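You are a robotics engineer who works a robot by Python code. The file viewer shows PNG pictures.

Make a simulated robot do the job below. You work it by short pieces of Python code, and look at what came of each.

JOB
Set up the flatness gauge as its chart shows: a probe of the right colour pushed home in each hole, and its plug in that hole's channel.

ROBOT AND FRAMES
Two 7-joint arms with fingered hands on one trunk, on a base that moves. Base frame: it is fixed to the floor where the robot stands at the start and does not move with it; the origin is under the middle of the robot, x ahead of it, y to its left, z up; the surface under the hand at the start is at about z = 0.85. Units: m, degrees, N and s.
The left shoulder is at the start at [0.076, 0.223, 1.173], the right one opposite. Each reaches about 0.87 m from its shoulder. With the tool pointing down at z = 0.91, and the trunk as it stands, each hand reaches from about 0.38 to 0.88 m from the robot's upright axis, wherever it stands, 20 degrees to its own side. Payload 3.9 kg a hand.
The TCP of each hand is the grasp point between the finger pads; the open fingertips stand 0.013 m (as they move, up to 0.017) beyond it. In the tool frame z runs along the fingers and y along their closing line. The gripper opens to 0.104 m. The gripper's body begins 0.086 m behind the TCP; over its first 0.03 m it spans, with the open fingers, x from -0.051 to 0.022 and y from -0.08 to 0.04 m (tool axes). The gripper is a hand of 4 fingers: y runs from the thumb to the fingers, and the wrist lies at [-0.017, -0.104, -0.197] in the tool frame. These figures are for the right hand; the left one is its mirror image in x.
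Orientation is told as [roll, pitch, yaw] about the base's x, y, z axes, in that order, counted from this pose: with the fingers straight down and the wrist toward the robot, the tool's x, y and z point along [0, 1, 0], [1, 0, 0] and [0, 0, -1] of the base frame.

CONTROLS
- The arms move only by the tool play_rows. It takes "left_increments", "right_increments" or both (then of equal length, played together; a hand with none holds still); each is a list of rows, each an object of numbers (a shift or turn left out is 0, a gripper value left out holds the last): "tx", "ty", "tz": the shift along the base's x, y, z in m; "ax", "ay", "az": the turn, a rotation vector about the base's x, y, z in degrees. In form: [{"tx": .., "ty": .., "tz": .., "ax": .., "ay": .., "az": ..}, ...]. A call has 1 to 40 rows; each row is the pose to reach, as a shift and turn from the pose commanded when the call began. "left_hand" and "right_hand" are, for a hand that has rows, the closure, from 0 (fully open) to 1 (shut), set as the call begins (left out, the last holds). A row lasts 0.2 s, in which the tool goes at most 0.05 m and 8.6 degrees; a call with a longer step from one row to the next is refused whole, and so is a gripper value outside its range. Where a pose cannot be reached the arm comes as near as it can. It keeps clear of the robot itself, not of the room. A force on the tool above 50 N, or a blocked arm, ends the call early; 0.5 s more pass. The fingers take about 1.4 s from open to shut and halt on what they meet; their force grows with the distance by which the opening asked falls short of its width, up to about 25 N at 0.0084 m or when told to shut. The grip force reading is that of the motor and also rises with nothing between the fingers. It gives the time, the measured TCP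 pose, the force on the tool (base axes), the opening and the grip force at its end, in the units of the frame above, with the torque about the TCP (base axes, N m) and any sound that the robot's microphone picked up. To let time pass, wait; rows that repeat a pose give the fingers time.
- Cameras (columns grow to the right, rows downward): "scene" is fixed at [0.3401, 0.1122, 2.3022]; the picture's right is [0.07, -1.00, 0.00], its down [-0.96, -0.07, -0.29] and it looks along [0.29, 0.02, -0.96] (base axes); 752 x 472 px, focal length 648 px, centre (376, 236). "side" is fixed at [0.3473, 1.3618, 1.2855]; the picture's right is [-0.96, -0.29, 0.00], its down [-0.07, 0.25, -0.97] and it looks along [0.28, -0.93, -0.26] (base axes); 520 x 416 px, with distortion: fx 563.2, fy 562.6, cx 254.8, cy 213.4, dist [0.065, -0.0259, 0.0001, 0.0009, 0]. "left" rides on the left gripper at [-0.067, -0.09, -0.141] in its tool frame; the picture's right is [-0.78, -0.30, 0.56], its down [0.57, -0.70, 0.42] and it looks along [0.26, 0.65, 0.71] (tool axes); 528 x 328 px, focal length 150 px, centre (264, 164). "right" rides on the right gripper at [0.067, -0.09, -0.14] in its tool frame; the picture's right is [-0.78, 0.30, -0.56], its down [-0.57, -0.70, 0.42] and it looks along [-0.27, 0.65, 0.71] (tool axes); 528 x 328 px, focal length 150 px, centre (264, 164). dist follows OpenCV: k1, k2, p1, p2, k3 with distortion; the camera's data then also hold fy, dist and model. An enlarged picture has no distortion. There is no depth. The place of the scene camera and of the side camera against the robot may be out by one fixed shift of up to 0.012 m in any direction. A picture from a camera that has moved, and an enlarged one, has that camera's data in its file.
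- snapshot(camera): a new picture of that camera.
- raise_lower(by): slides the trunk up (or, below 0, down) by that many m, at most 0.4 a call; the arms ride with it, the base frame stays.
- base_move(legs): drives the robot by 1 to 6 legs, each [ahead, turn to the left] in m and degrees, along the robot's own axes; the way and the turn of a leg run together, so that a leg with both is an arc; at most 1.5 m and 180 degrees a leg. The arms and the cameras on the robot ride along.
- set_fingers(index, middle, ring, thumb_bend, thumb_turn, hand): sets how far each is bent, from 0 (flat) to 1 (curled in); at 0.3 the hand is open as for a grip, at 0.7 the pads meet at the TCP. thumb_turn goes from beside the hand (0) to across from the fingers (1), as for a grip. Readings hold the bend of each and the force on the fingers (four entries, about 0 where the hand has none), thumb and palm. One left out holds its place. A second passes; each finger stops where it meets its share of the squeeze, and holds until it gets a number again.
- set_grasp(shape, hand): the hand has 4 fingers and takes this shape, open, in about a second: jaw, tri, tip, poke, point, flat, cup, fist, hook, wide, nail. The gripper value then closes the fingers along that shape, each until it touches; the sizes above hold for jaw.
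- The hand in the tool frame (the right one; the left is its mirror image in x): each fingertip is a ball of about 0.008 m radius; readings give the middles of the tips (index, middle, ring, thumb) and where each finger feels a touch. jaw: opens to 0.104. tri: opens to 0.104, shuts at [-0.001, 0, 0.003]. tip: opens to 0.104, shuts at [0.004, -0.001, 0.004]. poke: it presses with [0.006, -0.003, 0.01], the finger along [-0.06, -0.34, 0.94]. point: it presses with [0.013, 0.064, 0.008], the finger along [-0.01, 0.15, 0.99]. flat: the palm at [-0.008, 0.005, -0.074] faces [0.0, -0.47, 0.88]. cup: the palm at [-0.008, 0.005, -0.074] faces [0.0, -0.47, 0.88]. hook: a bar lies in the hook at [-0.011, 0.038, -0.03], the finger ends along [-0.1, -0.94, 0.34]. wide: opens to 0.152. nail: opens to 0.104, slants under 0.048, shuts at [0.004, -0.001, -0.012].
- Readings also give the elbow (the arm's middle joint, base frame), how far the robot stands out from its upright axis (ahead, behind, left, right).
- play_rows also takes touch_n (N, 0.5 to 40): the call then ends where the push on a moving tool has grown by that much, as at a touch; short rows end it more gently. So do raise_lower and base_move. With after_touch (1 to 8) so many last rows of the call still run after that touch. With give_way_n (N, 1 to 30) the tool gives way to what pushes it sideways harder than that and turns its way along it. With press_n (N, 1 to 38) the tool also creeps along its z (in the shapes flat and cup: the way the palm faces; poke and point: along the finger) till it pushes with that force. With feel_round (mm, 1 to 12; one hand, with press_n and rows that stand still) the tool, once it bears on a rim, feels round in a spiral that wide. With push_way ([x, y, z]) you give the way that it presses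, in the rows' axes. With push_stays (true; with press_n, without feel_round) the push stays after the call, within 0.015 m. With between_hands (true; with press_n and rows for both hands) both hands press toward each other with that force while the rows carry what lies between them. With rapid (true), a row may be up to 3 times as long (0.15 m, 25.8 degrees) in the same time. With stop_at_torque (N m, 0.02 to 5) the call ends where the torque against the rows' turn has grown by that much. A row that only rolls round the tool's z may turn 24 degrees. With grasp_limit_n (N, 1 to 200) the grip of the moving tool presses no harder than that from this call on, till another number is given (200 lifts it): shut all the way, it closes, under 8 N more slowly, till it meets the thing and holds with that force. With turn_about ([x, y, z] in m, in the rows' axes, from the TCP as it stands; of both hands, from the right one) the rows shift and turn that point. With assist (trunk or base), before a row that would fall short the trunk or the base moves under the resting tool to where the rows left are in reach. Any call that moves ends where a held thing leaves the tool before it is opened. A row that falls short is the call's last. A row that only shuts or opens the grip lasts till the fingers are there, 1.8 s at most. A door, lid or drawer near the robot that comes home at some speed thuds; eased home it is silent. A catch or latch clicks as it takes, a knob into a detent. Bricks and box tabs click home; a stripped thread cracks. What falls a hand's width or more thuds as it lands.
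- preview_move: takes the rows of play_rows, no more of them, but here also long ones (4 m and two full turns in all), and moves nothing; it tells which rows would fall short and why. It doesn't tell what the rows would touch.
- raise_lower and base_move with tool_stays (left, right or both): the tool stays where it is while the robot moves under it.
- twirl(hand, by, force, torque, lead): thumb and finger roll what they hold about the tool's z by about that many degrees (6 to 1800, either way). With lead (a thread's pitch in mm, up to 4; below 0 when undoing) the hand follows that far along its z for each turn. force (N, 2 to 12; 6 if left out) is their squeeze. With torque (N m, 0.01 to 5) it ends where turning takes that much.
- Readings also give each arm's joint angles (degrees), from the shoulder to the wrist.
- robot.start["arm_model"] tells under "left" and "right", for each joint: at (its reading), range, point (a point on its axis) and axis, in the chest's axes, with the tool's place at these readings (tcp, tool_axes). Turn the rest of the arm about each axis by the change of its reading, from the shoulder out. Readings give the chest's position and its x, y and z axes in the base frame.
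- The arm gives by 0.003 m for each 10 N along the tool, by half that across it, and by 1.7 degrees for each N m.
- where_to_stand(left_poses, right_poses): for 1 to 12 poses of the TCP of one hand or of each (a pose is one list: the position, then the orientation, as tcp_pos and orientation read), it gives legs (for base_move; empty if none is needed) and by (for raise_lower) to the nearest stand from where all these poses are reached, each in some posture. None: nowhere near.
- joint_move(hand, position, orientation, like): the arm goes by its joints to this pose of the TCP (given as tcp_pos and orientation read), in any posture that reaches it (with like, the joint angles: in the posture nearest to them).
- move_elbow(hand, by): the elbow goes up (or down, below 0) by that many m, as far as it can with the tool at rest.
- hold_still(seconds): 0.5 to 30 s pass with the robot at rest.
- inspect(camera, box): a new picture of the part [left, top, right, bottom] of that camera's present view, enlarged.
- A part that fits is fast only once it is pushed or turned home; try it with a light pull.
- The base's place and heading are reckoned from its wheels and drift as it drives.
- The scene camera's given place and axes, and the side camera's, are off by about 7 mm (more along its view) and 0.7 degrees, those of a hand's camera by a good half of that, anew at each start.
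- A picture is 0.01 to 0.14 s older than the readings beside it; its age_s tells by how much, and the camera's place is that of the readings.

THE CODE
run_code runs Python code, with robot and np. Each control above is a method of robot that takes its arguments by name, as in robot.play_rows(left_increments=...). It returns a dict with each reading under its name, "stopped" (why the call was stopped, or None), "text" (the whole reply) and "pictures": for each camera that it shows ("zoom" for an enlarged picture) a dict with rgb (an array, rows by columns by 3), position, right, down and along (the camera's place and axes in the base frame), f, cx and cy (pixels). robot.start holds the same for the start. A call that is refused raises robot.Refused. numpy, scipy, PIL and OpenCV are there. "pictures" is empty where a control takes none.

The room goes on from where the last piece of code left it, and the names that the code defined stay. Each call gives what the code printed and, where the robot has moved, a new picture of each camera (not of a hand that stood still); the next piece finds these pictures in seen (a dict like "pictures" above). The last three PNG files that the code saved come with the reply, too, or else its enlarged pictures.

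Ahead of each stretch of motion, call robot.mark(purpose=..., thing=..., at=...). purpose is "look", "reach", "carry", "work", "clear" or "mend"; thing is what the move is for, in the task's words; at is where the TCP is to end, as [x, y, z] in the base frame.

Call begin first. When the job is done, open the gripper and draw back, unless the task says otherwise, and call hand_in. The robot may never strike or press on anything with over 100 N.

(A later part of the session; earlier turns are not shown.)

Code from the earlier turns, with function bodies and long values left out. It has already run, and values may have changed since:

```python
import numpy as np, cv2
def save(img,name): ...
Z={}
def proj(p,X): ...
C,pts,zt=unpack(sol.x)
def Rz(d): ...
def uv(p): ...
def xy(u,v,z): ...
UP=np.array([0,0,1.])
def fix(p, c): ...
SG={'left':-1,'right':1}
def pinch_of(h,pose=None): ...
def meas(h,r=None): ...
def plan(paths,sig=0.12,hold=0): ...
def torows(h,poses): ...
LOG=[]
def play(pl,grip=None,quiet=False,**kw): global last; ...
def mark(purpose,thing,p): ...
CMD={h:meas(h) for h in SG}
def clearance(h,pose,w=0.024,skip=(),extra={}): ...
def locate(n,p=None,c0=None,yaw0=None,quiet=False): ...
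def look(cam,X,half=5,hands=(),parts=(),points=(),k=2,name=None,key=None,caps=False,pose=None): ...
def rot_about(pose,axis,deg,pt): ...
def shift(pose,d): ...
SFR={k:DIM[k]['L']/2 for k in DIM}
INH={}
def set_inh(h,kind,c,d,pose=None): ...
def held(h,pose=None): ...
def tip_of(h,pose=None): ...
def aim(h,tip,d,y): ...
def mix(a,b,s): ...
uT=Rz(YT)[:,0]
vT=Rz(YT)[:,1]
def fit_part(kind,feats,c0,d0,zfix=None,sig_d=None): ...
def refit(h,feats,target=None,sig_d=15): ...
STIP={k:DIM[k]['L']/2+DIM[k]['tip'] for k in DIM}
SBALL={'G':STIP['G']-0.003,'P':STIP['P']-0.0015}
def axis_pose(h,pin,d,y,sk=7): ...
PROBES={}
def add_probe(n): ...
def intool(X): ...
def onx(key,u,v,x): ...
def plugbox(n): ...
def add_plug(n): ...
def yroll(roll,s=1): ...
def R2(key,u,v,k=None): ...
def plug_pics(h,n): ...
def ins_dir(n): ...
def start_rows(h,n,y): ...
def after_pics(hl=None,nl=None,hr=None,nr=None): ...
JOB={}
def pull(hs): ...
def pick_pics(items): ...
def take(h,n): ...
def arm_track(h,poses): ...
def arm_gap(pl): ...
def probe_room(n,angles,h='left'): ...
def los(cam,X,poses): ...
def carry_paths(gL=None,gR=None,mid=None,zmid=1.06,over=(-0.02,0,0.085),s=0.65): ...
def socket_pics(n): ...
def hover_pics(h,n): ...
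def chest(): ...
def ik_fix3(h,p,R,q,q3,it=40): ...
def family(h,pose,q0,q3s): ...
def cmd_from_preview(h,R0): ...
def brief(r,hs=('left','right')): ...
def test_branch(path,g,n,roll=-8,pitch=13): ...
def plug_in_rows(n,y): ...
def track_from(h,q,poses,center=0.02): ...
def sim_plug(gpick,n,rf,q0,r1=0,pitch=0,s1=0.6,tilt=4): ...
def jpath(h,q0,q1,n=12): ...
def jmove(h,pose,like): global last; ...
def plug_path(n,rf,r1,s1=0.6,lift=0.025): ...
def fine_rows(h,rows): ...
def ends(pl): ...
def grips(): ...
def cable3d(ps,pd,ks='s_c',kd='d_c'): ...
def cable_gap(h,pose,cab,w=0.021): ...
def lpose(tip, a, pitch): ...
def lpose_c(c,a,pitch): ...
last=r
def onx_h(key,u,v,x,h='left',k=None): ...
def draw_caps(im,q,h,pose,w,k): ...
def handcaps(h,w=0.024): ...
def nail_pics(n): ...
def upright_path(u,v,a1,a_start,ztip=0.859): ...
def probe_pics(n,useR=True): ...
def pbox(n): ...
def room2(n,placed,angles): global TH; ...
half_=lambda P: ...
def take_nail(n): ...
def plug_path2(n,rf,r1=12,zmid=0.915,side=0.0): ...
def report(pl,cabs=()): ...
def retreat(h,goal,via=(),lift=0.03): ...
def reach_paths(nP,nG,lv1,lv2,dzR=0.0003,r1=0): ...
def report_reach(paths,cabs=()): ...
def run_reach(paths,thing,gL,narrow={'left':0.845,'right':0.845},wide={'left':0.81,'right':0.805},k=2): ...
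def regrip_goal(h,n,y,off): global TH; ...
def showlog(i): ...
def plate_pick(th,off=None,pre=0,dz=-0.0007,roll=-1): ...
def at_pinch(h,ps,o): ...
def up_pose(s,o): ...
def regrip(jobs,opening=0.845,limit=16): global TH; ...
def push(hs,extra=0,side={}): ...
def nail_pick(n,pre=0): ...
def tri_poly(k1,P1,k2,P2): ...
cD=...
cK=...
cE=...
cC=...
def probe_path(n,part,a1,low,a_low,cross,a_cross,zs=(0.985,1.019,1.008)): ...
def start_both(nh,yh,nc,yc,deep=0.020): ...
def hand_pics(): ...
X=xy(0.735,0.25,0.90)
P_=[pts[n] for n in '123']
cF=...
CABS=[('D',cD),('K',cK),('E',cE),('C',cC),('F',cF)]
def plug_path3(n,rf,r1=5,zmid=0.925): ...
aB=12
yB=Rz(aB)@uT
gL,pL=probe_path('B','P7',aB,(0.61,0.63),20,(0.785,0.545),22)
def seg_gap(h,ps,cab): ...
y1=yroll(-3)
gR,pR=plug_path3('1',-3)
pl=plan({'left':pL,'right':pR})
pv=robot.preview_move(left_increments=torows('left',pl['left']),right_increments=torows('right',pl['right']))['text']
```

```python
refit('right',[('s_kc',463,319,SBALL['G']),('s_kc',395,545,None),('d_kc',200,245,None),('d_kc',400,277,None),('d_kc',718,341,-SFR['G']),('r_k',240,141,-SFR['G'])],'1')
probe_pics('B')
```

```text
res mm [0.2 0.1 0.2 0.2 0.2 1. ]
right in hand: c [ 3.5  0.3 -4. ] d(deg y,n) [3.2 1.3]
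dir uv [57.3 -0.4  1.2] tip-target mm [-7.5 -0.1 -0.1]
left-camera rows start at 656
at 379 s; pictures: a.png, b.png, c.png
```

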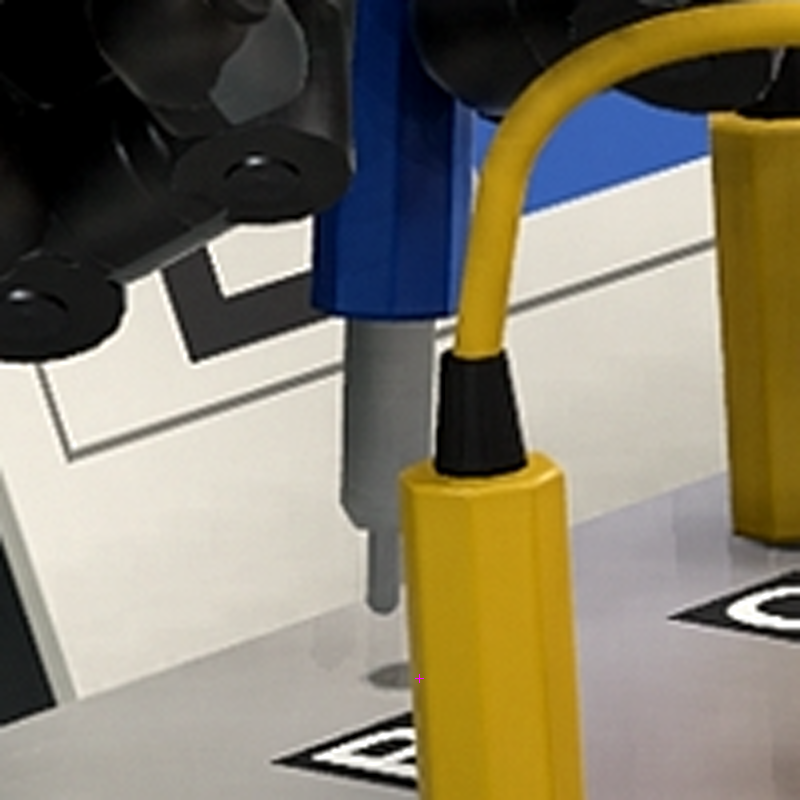

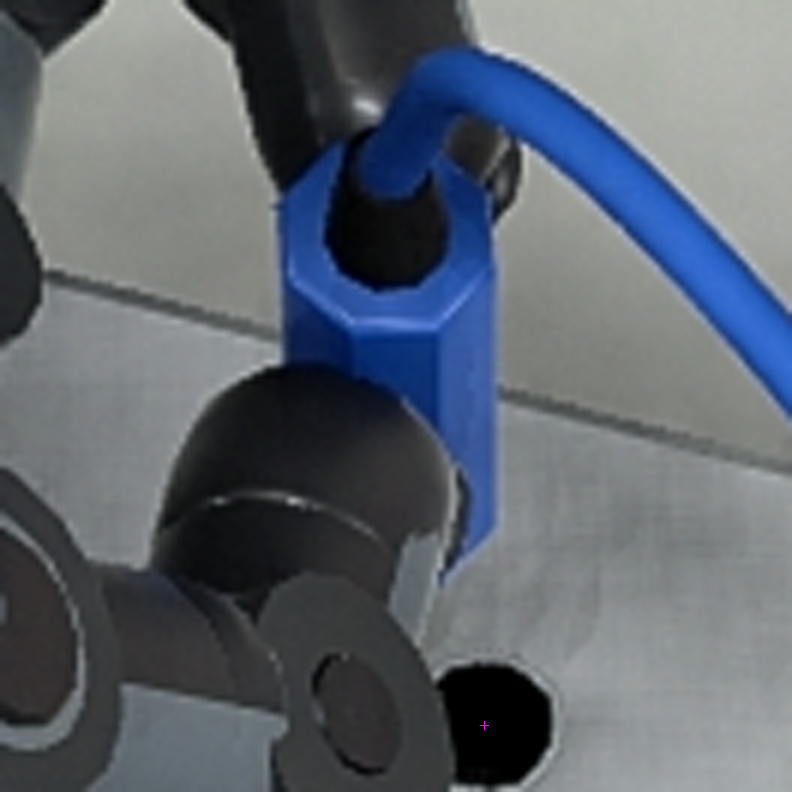

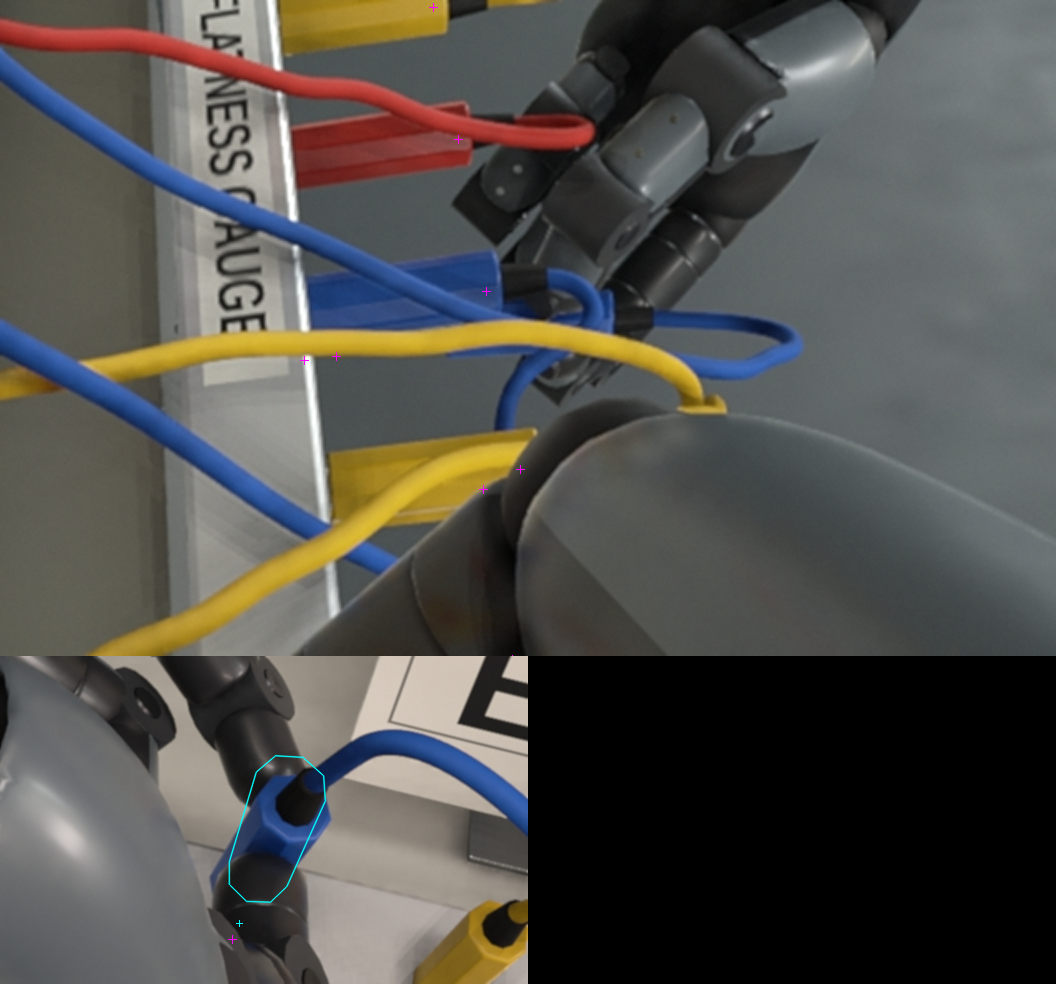

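```python
refit('left',[('d_hc',384,600,SBALL['P']),('d_hc',390,312,SFR['P']),('s_hc',385,232,-SFR['P']),('s_hc',389,500,None),('l_h',296,154,-SFR['P'])],'B')
pl=start_both('B',yB,'1',y1,deep=0.0185)
report(pl)
```

```text
res mm [0.5 0.5 0.2 0.1 1. ]
left in hand: c [ 9.6 -1.1  2.2] d(deg y,n) [ 1.4 -6.2]
dir uv [  0.1   6.3 -56.9] tip-target mm [-0.9  4.9  6.7]
left 12 rows; least clearance {'prG': (7, 'thumb', 10), 'tip-plate': (-11, '', 8), 'prF': (16, 'mr', 7), 'tip-under': (3, '', 10), 'plate': (11, 'mr', 10)}
right 12 rows; least clearance {'pl2': (4, 'ttip', 10), 'rl2': (3, 'ttip', 0), 'tip-box': (-12, '', 10)}
axis gap between arms min 0.311 at row 10 {'left': 'err 0.0000 margin 61', 'right': 'err 0.0000 margin 52'}
max distance between cable ends 0.346
right wrist [ 33  36 -60  88   4 -15   1   0] [ 33  36 -60  88   4 -15   1   0] max q5 step 1
[[0.868, 0.536, 0.935], [0.869, 0.533, 0.932], [0.869, 0.533, 0.923], [0.869, 0.533, 0.915]]
[[0.772, 0.254, 0.89], [0.776, 0.254, 0.89], [0.781, 0.254, 0.89], [0.788, 0.254, 0.89]]
dist [0.35, 0.35, 0.34, 0.33]
at 379 s; pictures: none, as the robot has not moved
```

```python
mark('work','start the blue probe into hole B and its plug into channel 1',pl['left'][-1][0])
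play(pl,touch_n=5)
grips()
after_pics('left','B','right','1')
```

```text
t 381.1 | stop: stopped in row 9 (right hand): the force on the tool changed by as much as  | []
  left pinch [0.8696 0.536  0.9824] err [0. 0. 0.] 0.0° F [0.3 0.4 0.2] w 0.0069 ff [3.4 0.1 0.1 3.4] q [ 52  53 -56  66  85 -30  61]
  right pinch [0.7331 0.2541 0.8944] err [0. 0. 0.] 0.0° F [-1.9 -0.6 -0.2] w 0.0082 ff [8.3 0.1 0.  8.7] q [ 31  36 -59  90   3 -16   1]
left w 0.0069 [3.4 3.4] contacts d,y,n [1.7 4.6 1.7] [ 0.3 -8.6  1.4]
right w 0.0082 [8.3 8.7] contacts d,y,n [-0.8  5.2 -1.8] [ 0.9 -6.5  0.3]
at 381 s; pictures: scene, right, left, side, a.png
```

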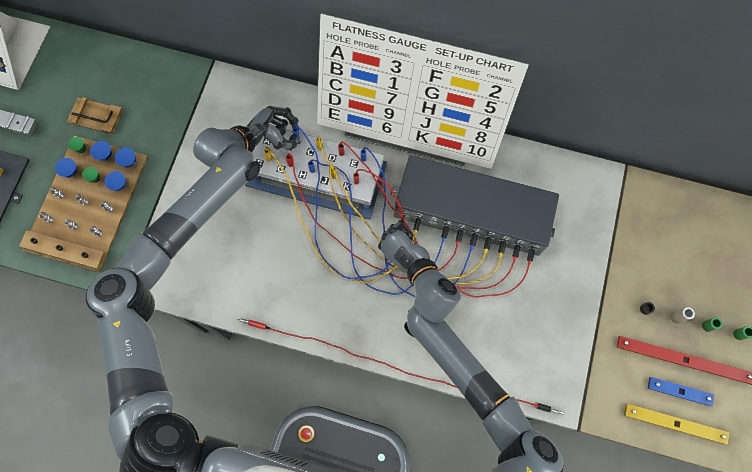

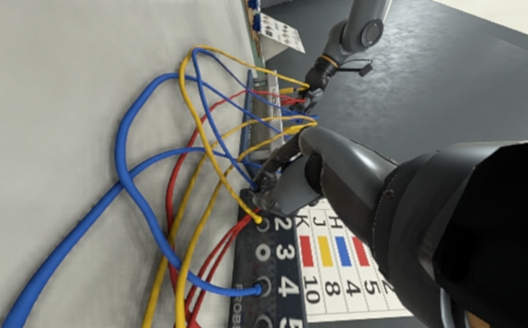

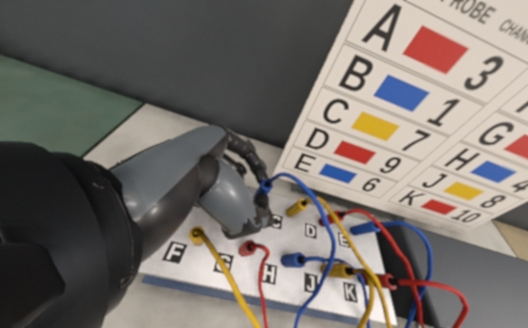

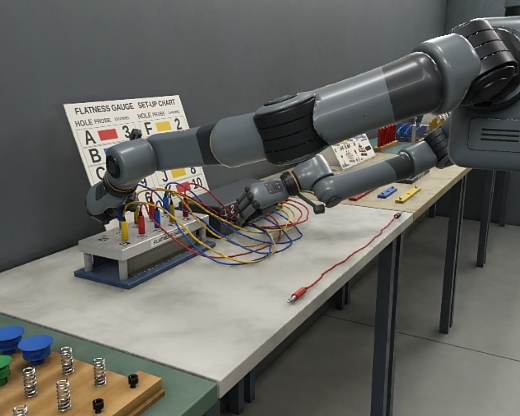

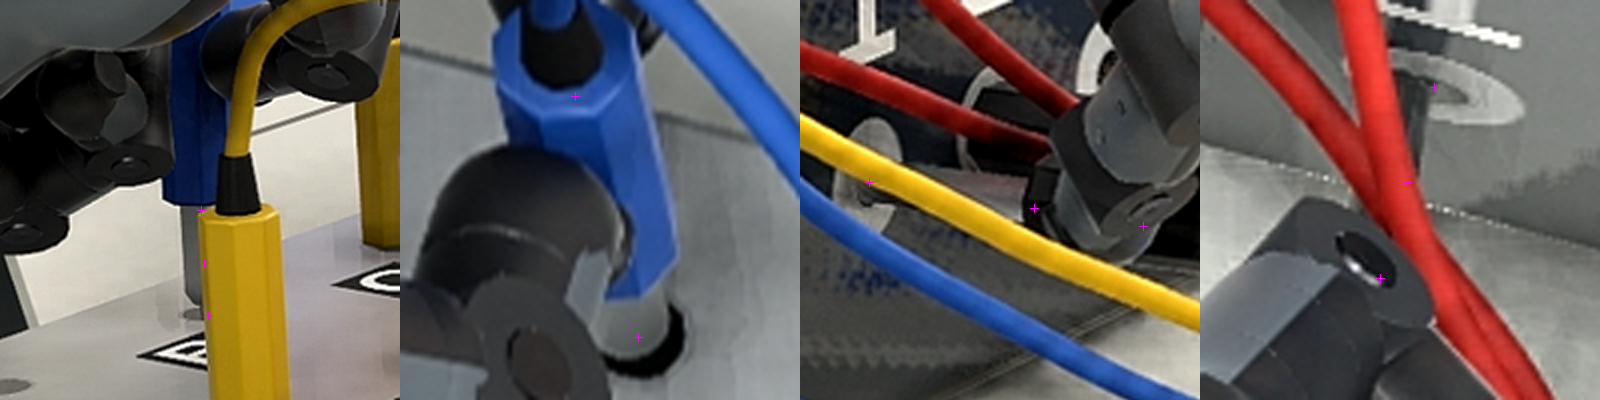

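```python
print(last['stopped'])
print(uv(pinch_of('right',meas('right'))[0]), uv(tip_of('right',meas('right'))),uv(pts['1']))
socket_pics('1')
```

```text
stopped in row 9 (right hand): the force on the tool changed by as much as was asked; the commanded pose now lies on the row's line, as far along as the tool got
[0.7331 0.2541 0.8944] [0.7793 0.2543 0.8903] [0.778  0.2537 0.8896]
at 381 s; pictures: a.png, b.png, c.png
```

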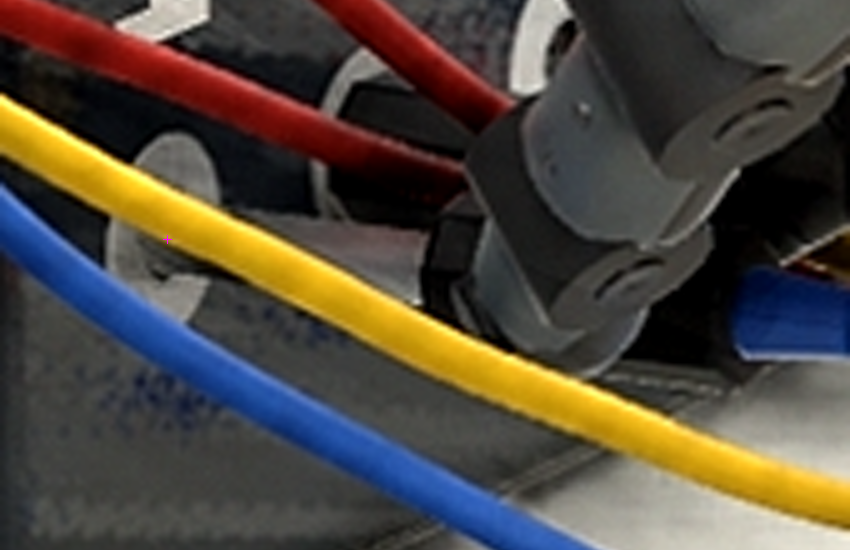

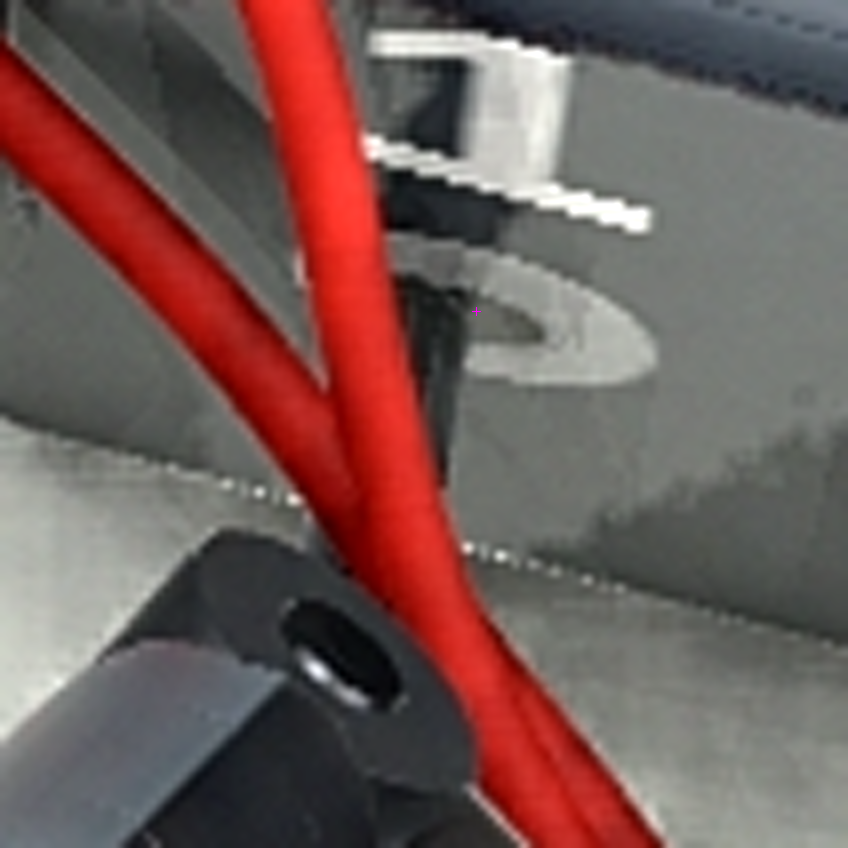

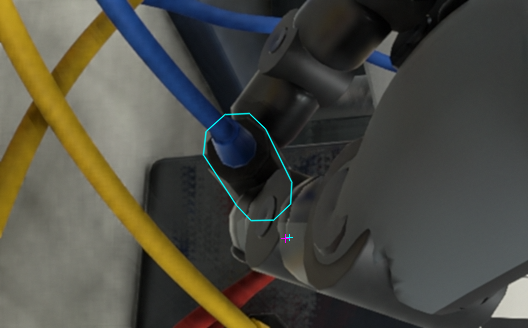

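```python
for h in SG: CMD[h]=cmd_from_preview(h,CMD[h][1])
for h in SG: print(h,np.round(uv(pinch_of(h)[0]),4),np.round(uv(pinch_of(h,meas(h))[0]),4),np.round(uv(tip_of(h)),4))
k,c0,d0,y=held('right',meas('right'))
c,d,e=fit_part('G',[('s_kc',405,320,None),('s_kc',380,485,None),('d_kc',230,248,None),('d_kc',420,268,None),('d_kc',740,312,-SFR['G']),('r_k',235,148,-SFR['G'])],c0,d0,sig_d=15)
print(e,np.round(np.degrees(uv(d)),1),np.round(uv(c+d*STIP['G']-pts['1'])*1000,1),np.round(uv(c-c0)*1000,1))
q=fix(Z['s_kc'],'s'); im=Z['s_kc']['rgb'].copy()
for s in np.linspace(0.014,SBALL['G'],8):
    for sg in (-1,1):
        u=proj(q,c+d*s+sg*np.cross(UP,d)*0.0033); cv2.circle(im,(int(u[0]),int(u[1])),2,(0,255,0),-1)
save(im,'b.png')
```

```text
left [[0.0, 0.5, 0.7], [0.6, 0.2, 0.1], [0.3, -0.7, -0.9], [-0.9, -0.0, 0.1]]
right [[-0.1, 0.1, 0.1], [-0.4, -0.0, 0.2], [0.8, -0.1, -0.5], [-0.2, 0.0, 0.2]]
left [0.8695 0.5365 0.9802] [0.8696 0.536  0.9824] [0.8687 0.5332 0.9226]
right [0.7333 0.2535 0.8936] [0.7331 0.2541 0.8944] [0.7794 0.2538 0.8895]
[0.2 0.2 0.1 0.2 0.1 0.2] [57.1  4.6 -0.2] [0.1 3.1 1. ] [-1.1 -1.1  0.5]
at 381 s; pictures: scene, side, b.png
```

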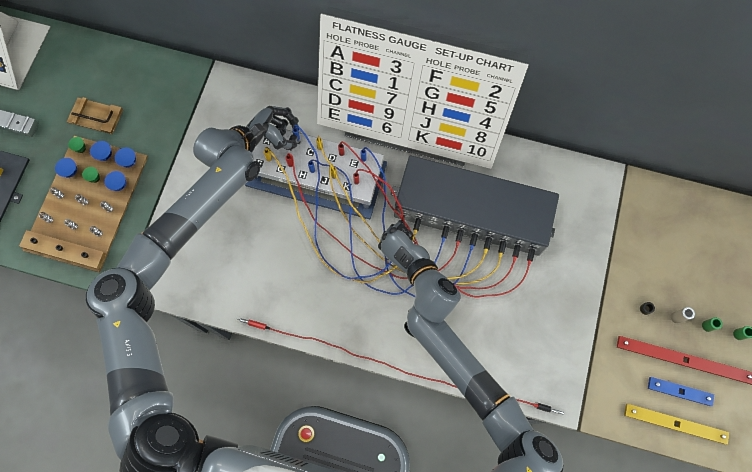

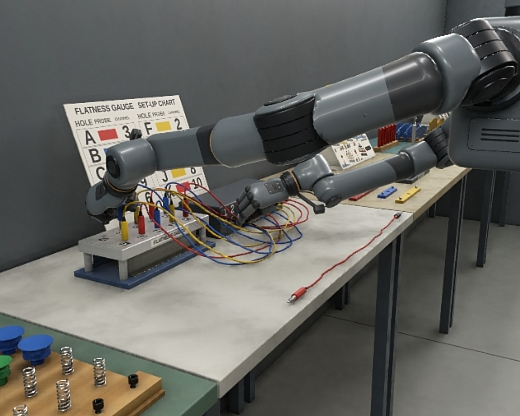

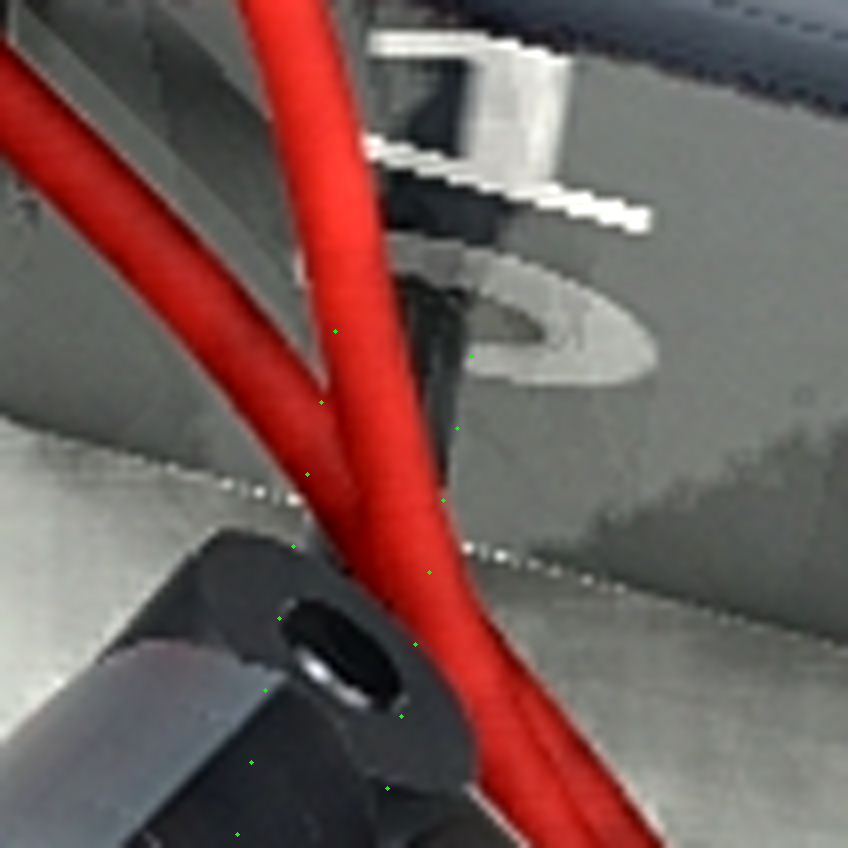

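```python
set_inh('right','G',c,d,meas('right'))
old=held('right'); print(np.round(uv(tip_of('right')-pts['1'])*1000,1))
dd=Rz(1.5)@uT
g=aim('right',pts['1']-uT*0.003+vT*0.0004,dd,y1)
gl=aim('left',pts['B']-UP*0.0185,-UP,yB)
R_=[mix(shift(CMD['right'],-uT*0.0035),g,s) for s in (0.0,0.4,0.8,1,1,1)]
L_=[mix(CMD['left'],gl,s) for s in (0.2,0.4,0.6,0.8,1,1)]
mark('mend','plug pin from the rim to the middle of channel 1',g[0])
play({'left':L_,'right':R_},touch_n=5)
grips(); socket_pics('1')
```

```text
right in hand: c [ 2.4 -0.8 -3.5] d(deg y,n) [7.9 0.8]
[0.2 2.5 0.3]
t 382.8 | stop: - | []
  left pinch [0.8703 0.5369 0.9715] err [0.8 0.3 2.2] 0.1° F [0.8 0.2 1.2] w 0.0072 ff [5.  0.  0.  4.7] q [ 51  52 -56  64  86 -30  59]
  right pinch [0.7307 0.2537 0.8936] err [ 0.8 -0.1  0.4] 0.2° F [-0.4  0.5 -0.6] w 0.0082 ff [8.2 0.  0.1 8.2] q [ 28  34 -57  91  -1 -19   2]
left w 0.0072 [5.  4.7] contacts d,y,n [3.5 4.3 2.5] [ 0.2 -9.3  1. ]
right w 0.0082 [8.2 8.2] contacts d,y,n [ 0.1  4.2 -1.1] [ 0.7 -7.   0.2]
at 383 s; pictures: scene, left, side, a.png, b.png, c.png
```

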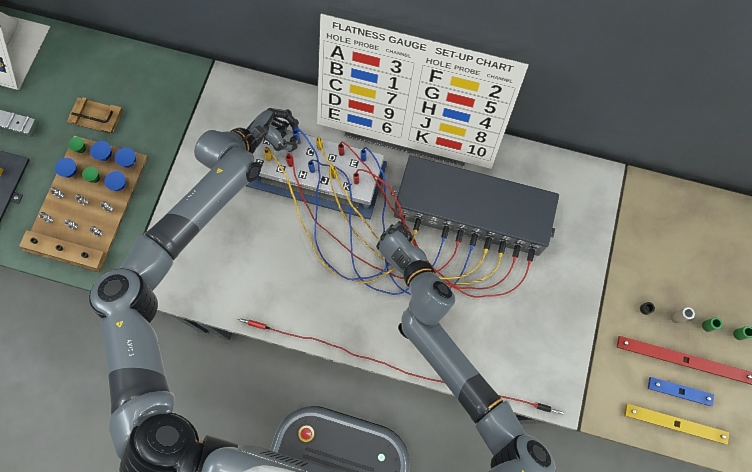

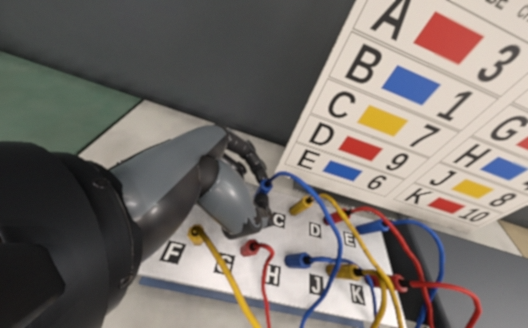

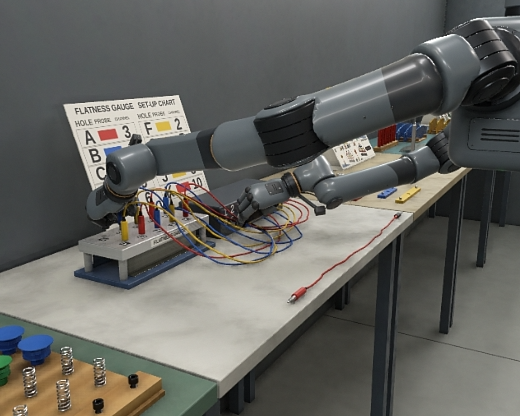

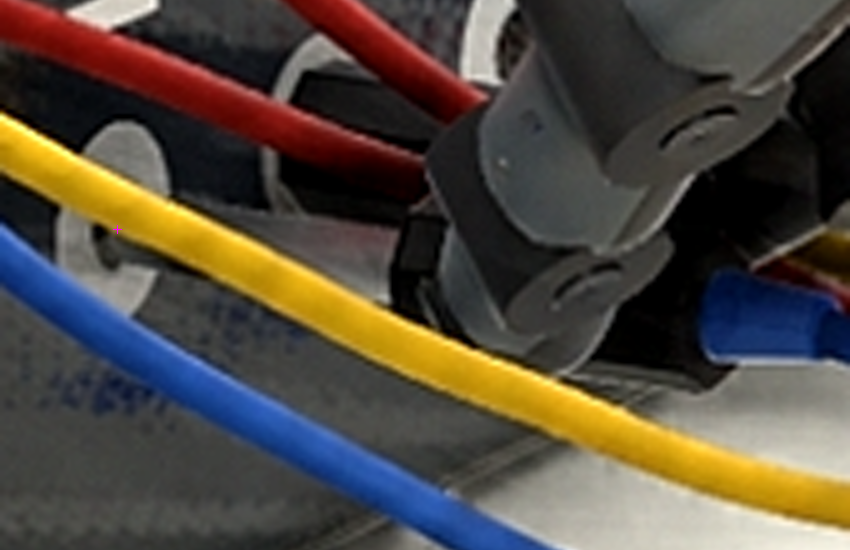

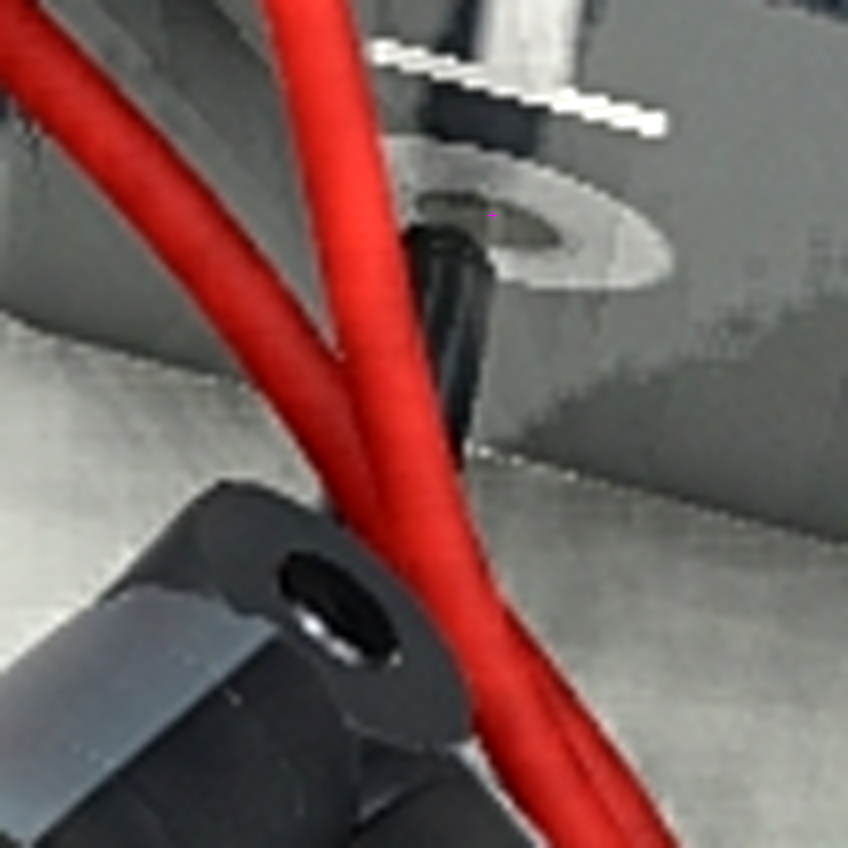

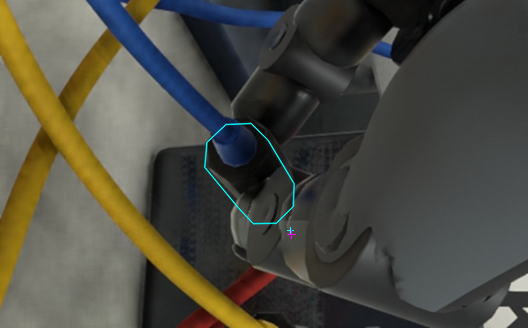

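```python
k,c0,d0,y=held('right')
c,d,e=fit_part('G',[('s_kc',430,288,SBALL['G']),('s_kc',399,465,None),('d_kc',200,241,None),('d_kc',390,266,None),('d_kc',708,315,-SFR['G']),('r_k',235,147,-SFR['G'])],c0,d0,sig_d=15)
print(e,np.round(np.degrees(uv(d)),1),np.round(uv(c+d*STIP['G']-pts['1'])*1000,1))
set_inh('right','G',c,d)
dd=Rz(1.5)@uT
g0=aim('right',pts['1']-uT*0.0025-vT*0.0012,dd,y1)
print(np.round(uv(pinch_of('right',g0)[0]),4),clearance('right',shift(g0,uT*0.014),0.009,extra=PROBES))
R_=[mix(CMD['right'],g0,0.5),g0]+[shift(g0,uT*s+vT*t) for s,t in ((0.002,0),(0.004,0),(0.006,0),(0.008,0),(0.010,0),(0.0125,0),(0.014,0),(0.014,0))]
mark('work','start the blue plug into channel 1',R_[-1][0])
play({'right':R_},touch_n=5)
grips(); after_pics('left','B','right','1')
```

```text
[0.2 0.3 0.1 0.1 0.1 1. ] [57.2  2.5  0.3] [-1.7  1.8  0.8]
right in hand: c [ 3.6  0.1 -2.9] d(deg y,n) [8.8 1.1]
[0.7292 0.2516 0.8926] {'pl2': (5, 'ttip'), 'rl2': (4, 'ttip')}
t 385.2 | stop: - | []
  right pinch [0.7409 0.2531 0.8931] err [-2.3  1.5  0.4] 0.4° F [-4.   0.6 -0.3] w 0.0082 ff [9.  0.  0.  8.4] q [ 30  32 -56  88   0 -19   2]
left w 0.0073 [5.  4.1] contacts d,y,n [4.2 4.6 2.8] [ 0.1 -8.3  0.7]
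right w 0.0082 [9.  8.4] contacts d,y,n [ 0.4  5.2 -0.5] [ 1.  -7.2  0.8]
at 385 s; pictures: scene, right, side, a.png
```

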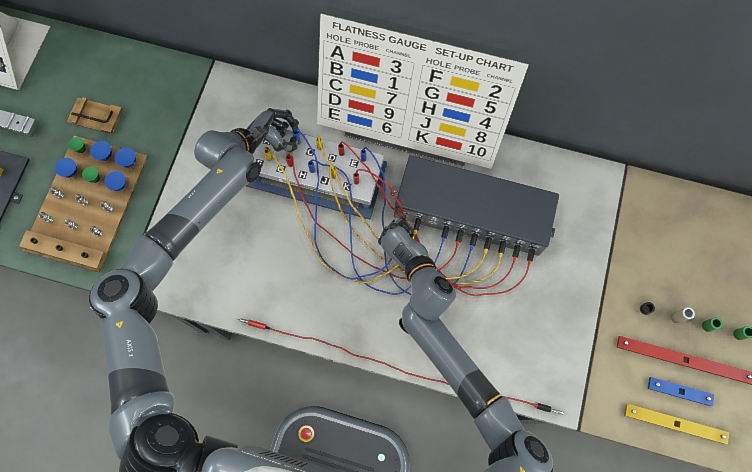

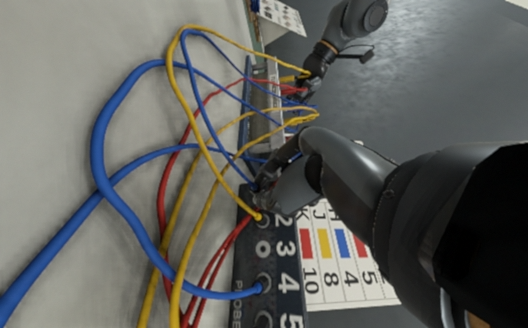

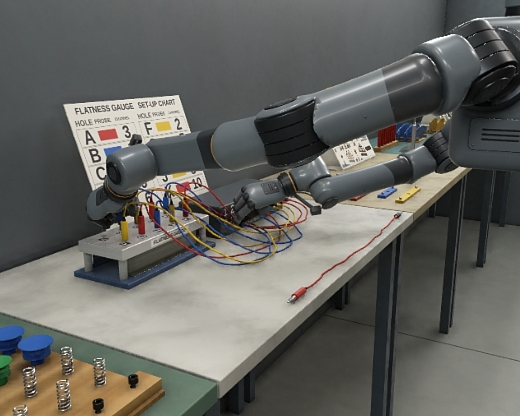

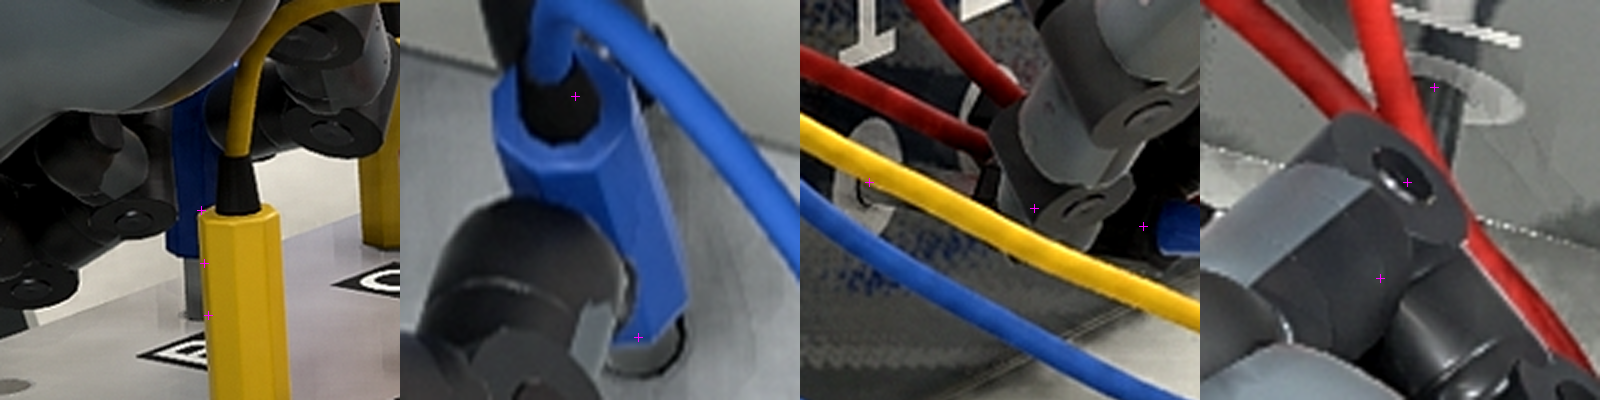

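```python
k_,c_,d_=INH['left']; INH['left']=(k_,c_-d_*0.0012,d_)
offL=0.0003*np.cross(UP,yB)+0.0003*yB
a,d1,g1=regrip_goal('left','B',yB,offL); print(g1,clearance('left',shift(a,-UP*(g1+0.003)),0.01,extra=PROBES))
mark('work','firm grip on the blue probe in B',a[0])
regrip({'left':('B',yB,offL)},limit=7)
grips(); showlog(len(LOG)-1)
after_pics('left','B','right','1'); hand_pics()
print(clearance('right',shift(CMD['right'],uT*0.021),0.009,extra=PROBES))
```

```text
0.01170000000000002 {'plate': (8, 'mr'), 'prG': (7, 'thumb'), 'prF': (18, 'mr')}
138 t 387.9 pinch [0.8694 0.5341 0.9708] w 0.0168 ff 0.0 0.0 F [0.2 0.9 0.7] touch None tips [-0.0097, 0.0151, -0.0117] [-0.0005, -0.0172, -0.0127] 
t 389.2 | stop: - | []
  left pinch [0.8697 0.5337 0.971 ] err [0.6 0.2 0.1] 0.3° F [0.4 0.3 0.2] w 0.011 ff [2.9 0.1 0.  2.4] q [ 59  50 -63  62  76 -42  67]
left w 0.011 [2.9 2.4] contacts d,y,n [4.  6.3 2.5] [-1.7 -8.7 -0.8]
right w 0.0082 [9.3 8.3] contacts d,y,n [-0.3  5.9 -1. ] [ 0.9 -7.4  0.3]
139 t 389.2 pinch [0.8697 0.5337 0.971 ] w 0.011 ff 2.9 2.4 F [0.4 0.1 0.1] touch [[0.8757, 0.533, 0.966], [0.8614, 0.5325, 0.9738]] tips [-0.0083, 0.0104, -0.0121] [-0.0006, -0.0145, -0.014] 
{'box': (5, 'itip'), 'pl2': (1, 'ttip'), 'rl2': (4, 'ttip')}
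at 389 s; pictures: scene, left, side, a.png, b.png
```

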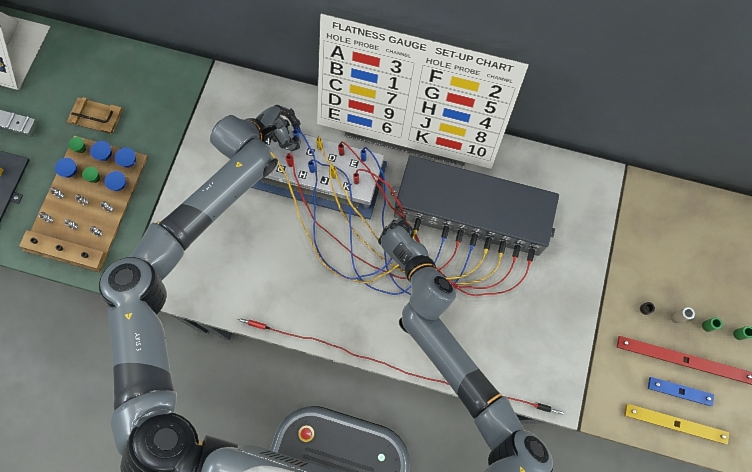

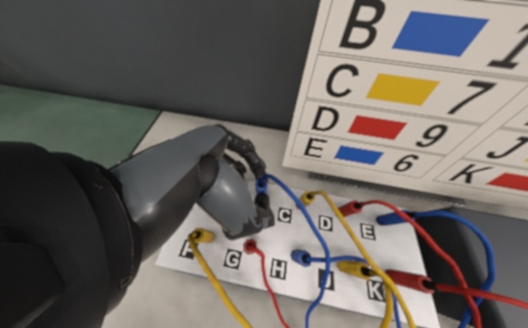

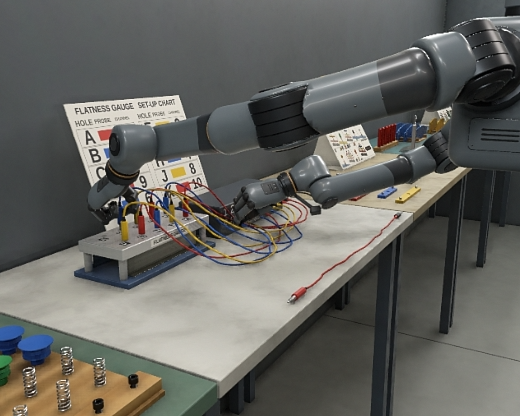

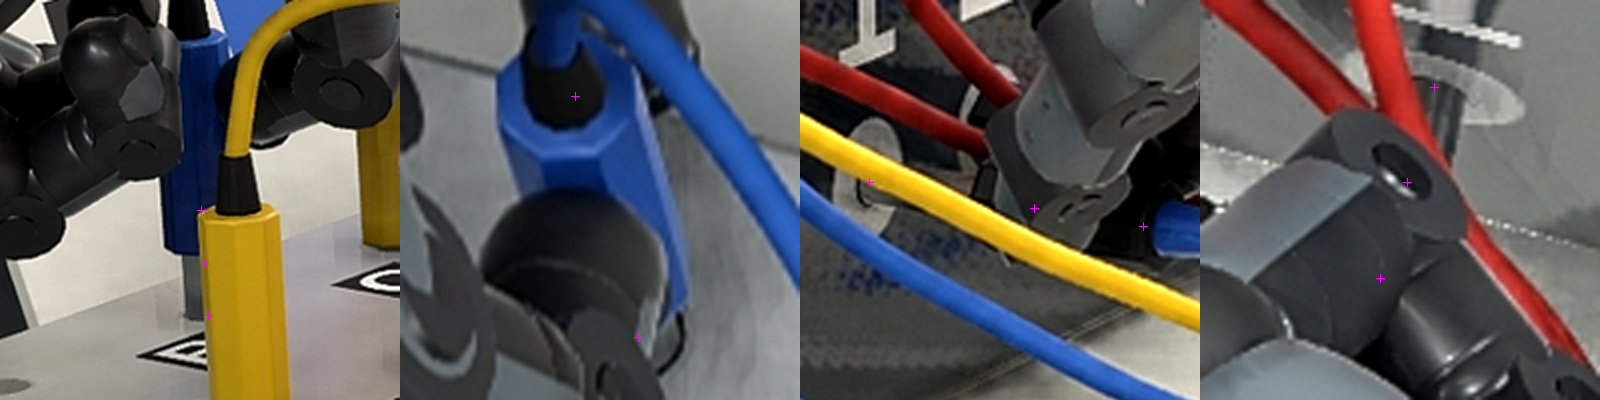

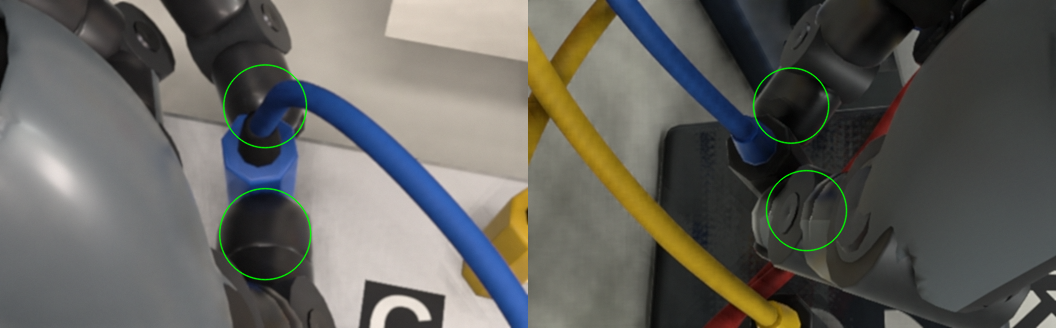

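```python
JOB['right']=dict(n='1',d=uT.copy(),gap=0.0175,kind='G'); INH.pop('right')
mark('work','push the blue probe home in B and its plug home in channel 1',shift(CMD['left'],-UP*0.02)[0])
push(['left','right'],extra={'left':0.0015,'right':0.0},side={'right':xy(0,0.0008,0.0),'left':xy(0,0,0)})
grips()
after_pics('left','B','right','1')
```

```text
t 391.9 | stop: - | ['heard: snap, snap']
  left pinch [0.8703 0.5323 0.9568] err [ 1.3 -1.1  6.6] 0.9° F [ 4.  -2.5  8.5] w 0.0094 ff [18.3  0.1  0.  13.7] q [ 58  48 -63  60  75 -40  66]
  right pinch [0.7631 0.2548 0.8942] err [-7.6  2.4  1.5] 0.5° F [-12.7   1.5   0.8] w 0.007 ff [16.6  0.1  0.  14.9] q [ 33  31 -58  83   3 -17   1]
left w 0.0094 [18.3 13.7] contacts d,y,n [6.  5.7 2.3] [-1.2 -8.2 -2. ]
right w 0.007 [16.6 14.9] contacts d,y,n [-1.1  5.3 -1.1] [ 1.7 -6.9  0.3]
at 392 s; pictures: scene, right, left, side, a.png
```

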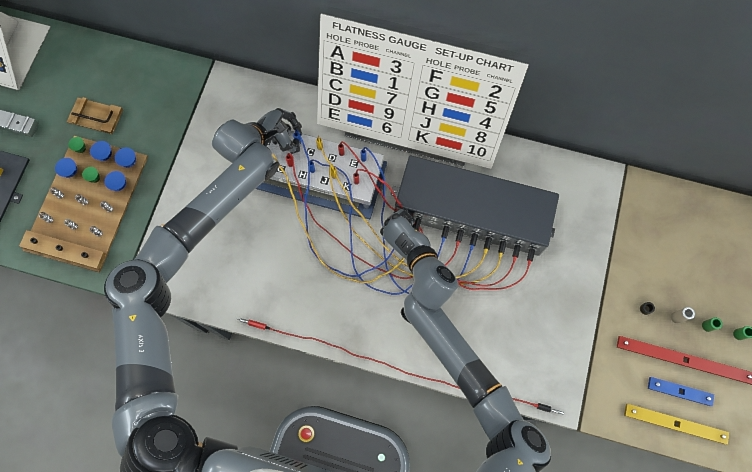

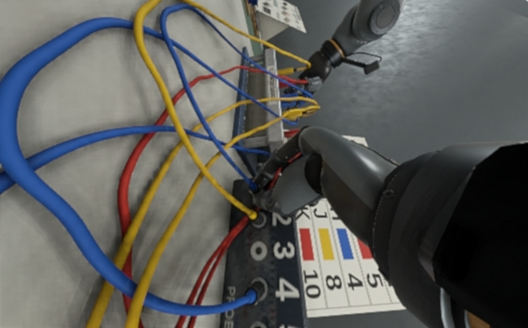

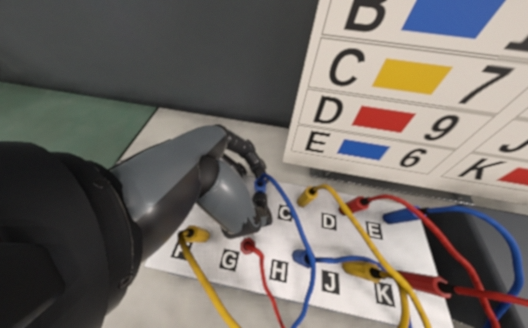

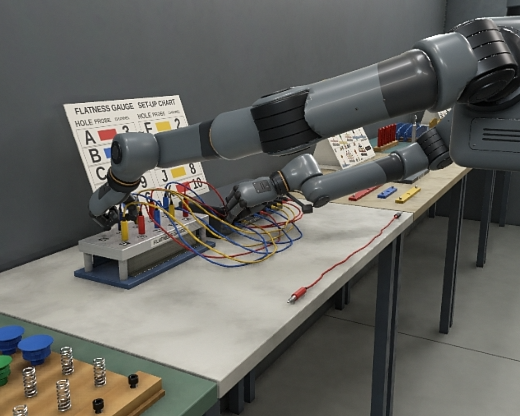

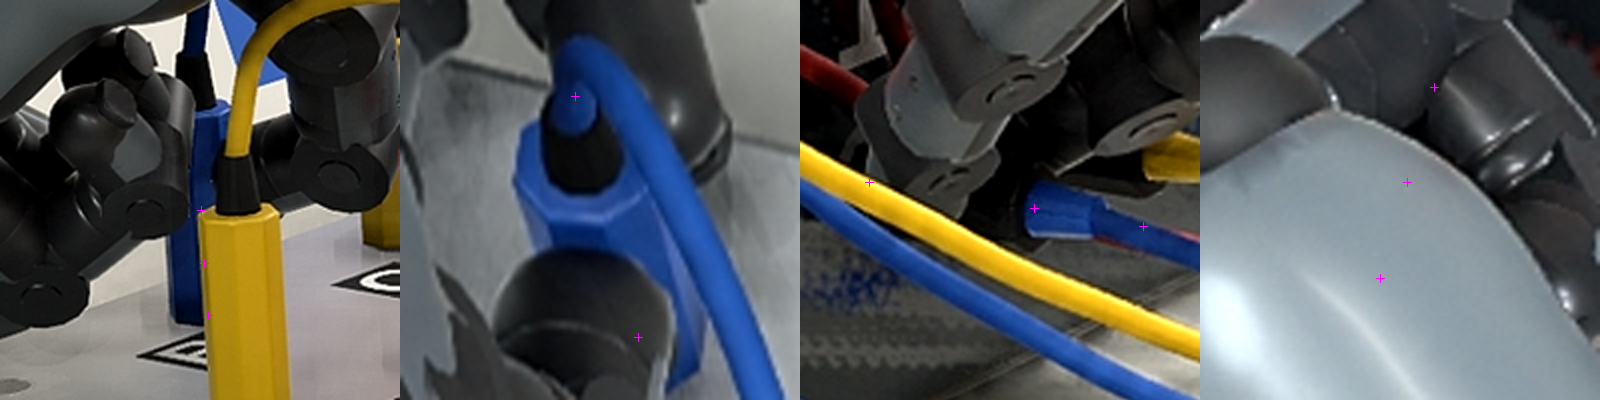

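```python
mark('work','light pull on the blue probe in B and plug in channel 1',CMD['left'][0])
pull(['left','right'])
grips()
after_pics('left','B','right','1')
add_probe('B'); add_plug('1')
ims=[locate(n) for n in ('P9','G9')]
save(cv2.resize(np.hstack(ims),None,fx=2,fy=2,interpolation=cv2.INTER_CUBIC),'b.png')
c_=look('right',[pinch_of('right')[0]],45,k=2,name='c.png')
```

```text
t 392.8 | stop: - | []
  left pinch [0.8698 0.5331 0.959 ] err [ 0.6 -0.4 -6.2] 0.2° F [ 1.1 -0.6 -2.2] w 0.0072 ff [13.5  0.   0.1 12.5] q [ 58  49 -63  61  75 -41  67]
  right pinch [0.7619 0.2548 0.8927] err [2.4 2.4 0. ] 0.4° F [1.8 1.2 2.3] w 0.0066 ff [14.9  0.   0.  12.7] q [ 32  31 -57  85   1 -17   1]
left w 0.0072 [13.5 12.5] contacts d,y,n [5.7 6.3 2.6] [-0.6 -7.3 -0.7]
right w 0.0066 [14.9 12.7] contacts d,y,n [-1.1  5.   0.2] [ 1.8 -7.2  1.2]
P9 uv [0.4519 0.5057 0.8561] rel yaw 89.7 res 0.17
G9 uv [ 0.4495 -0.1452  0.8563] rel yaw -90.2 res 0.55
at 393 s; pictures: scene, side, a.png, b.png, c.png
```

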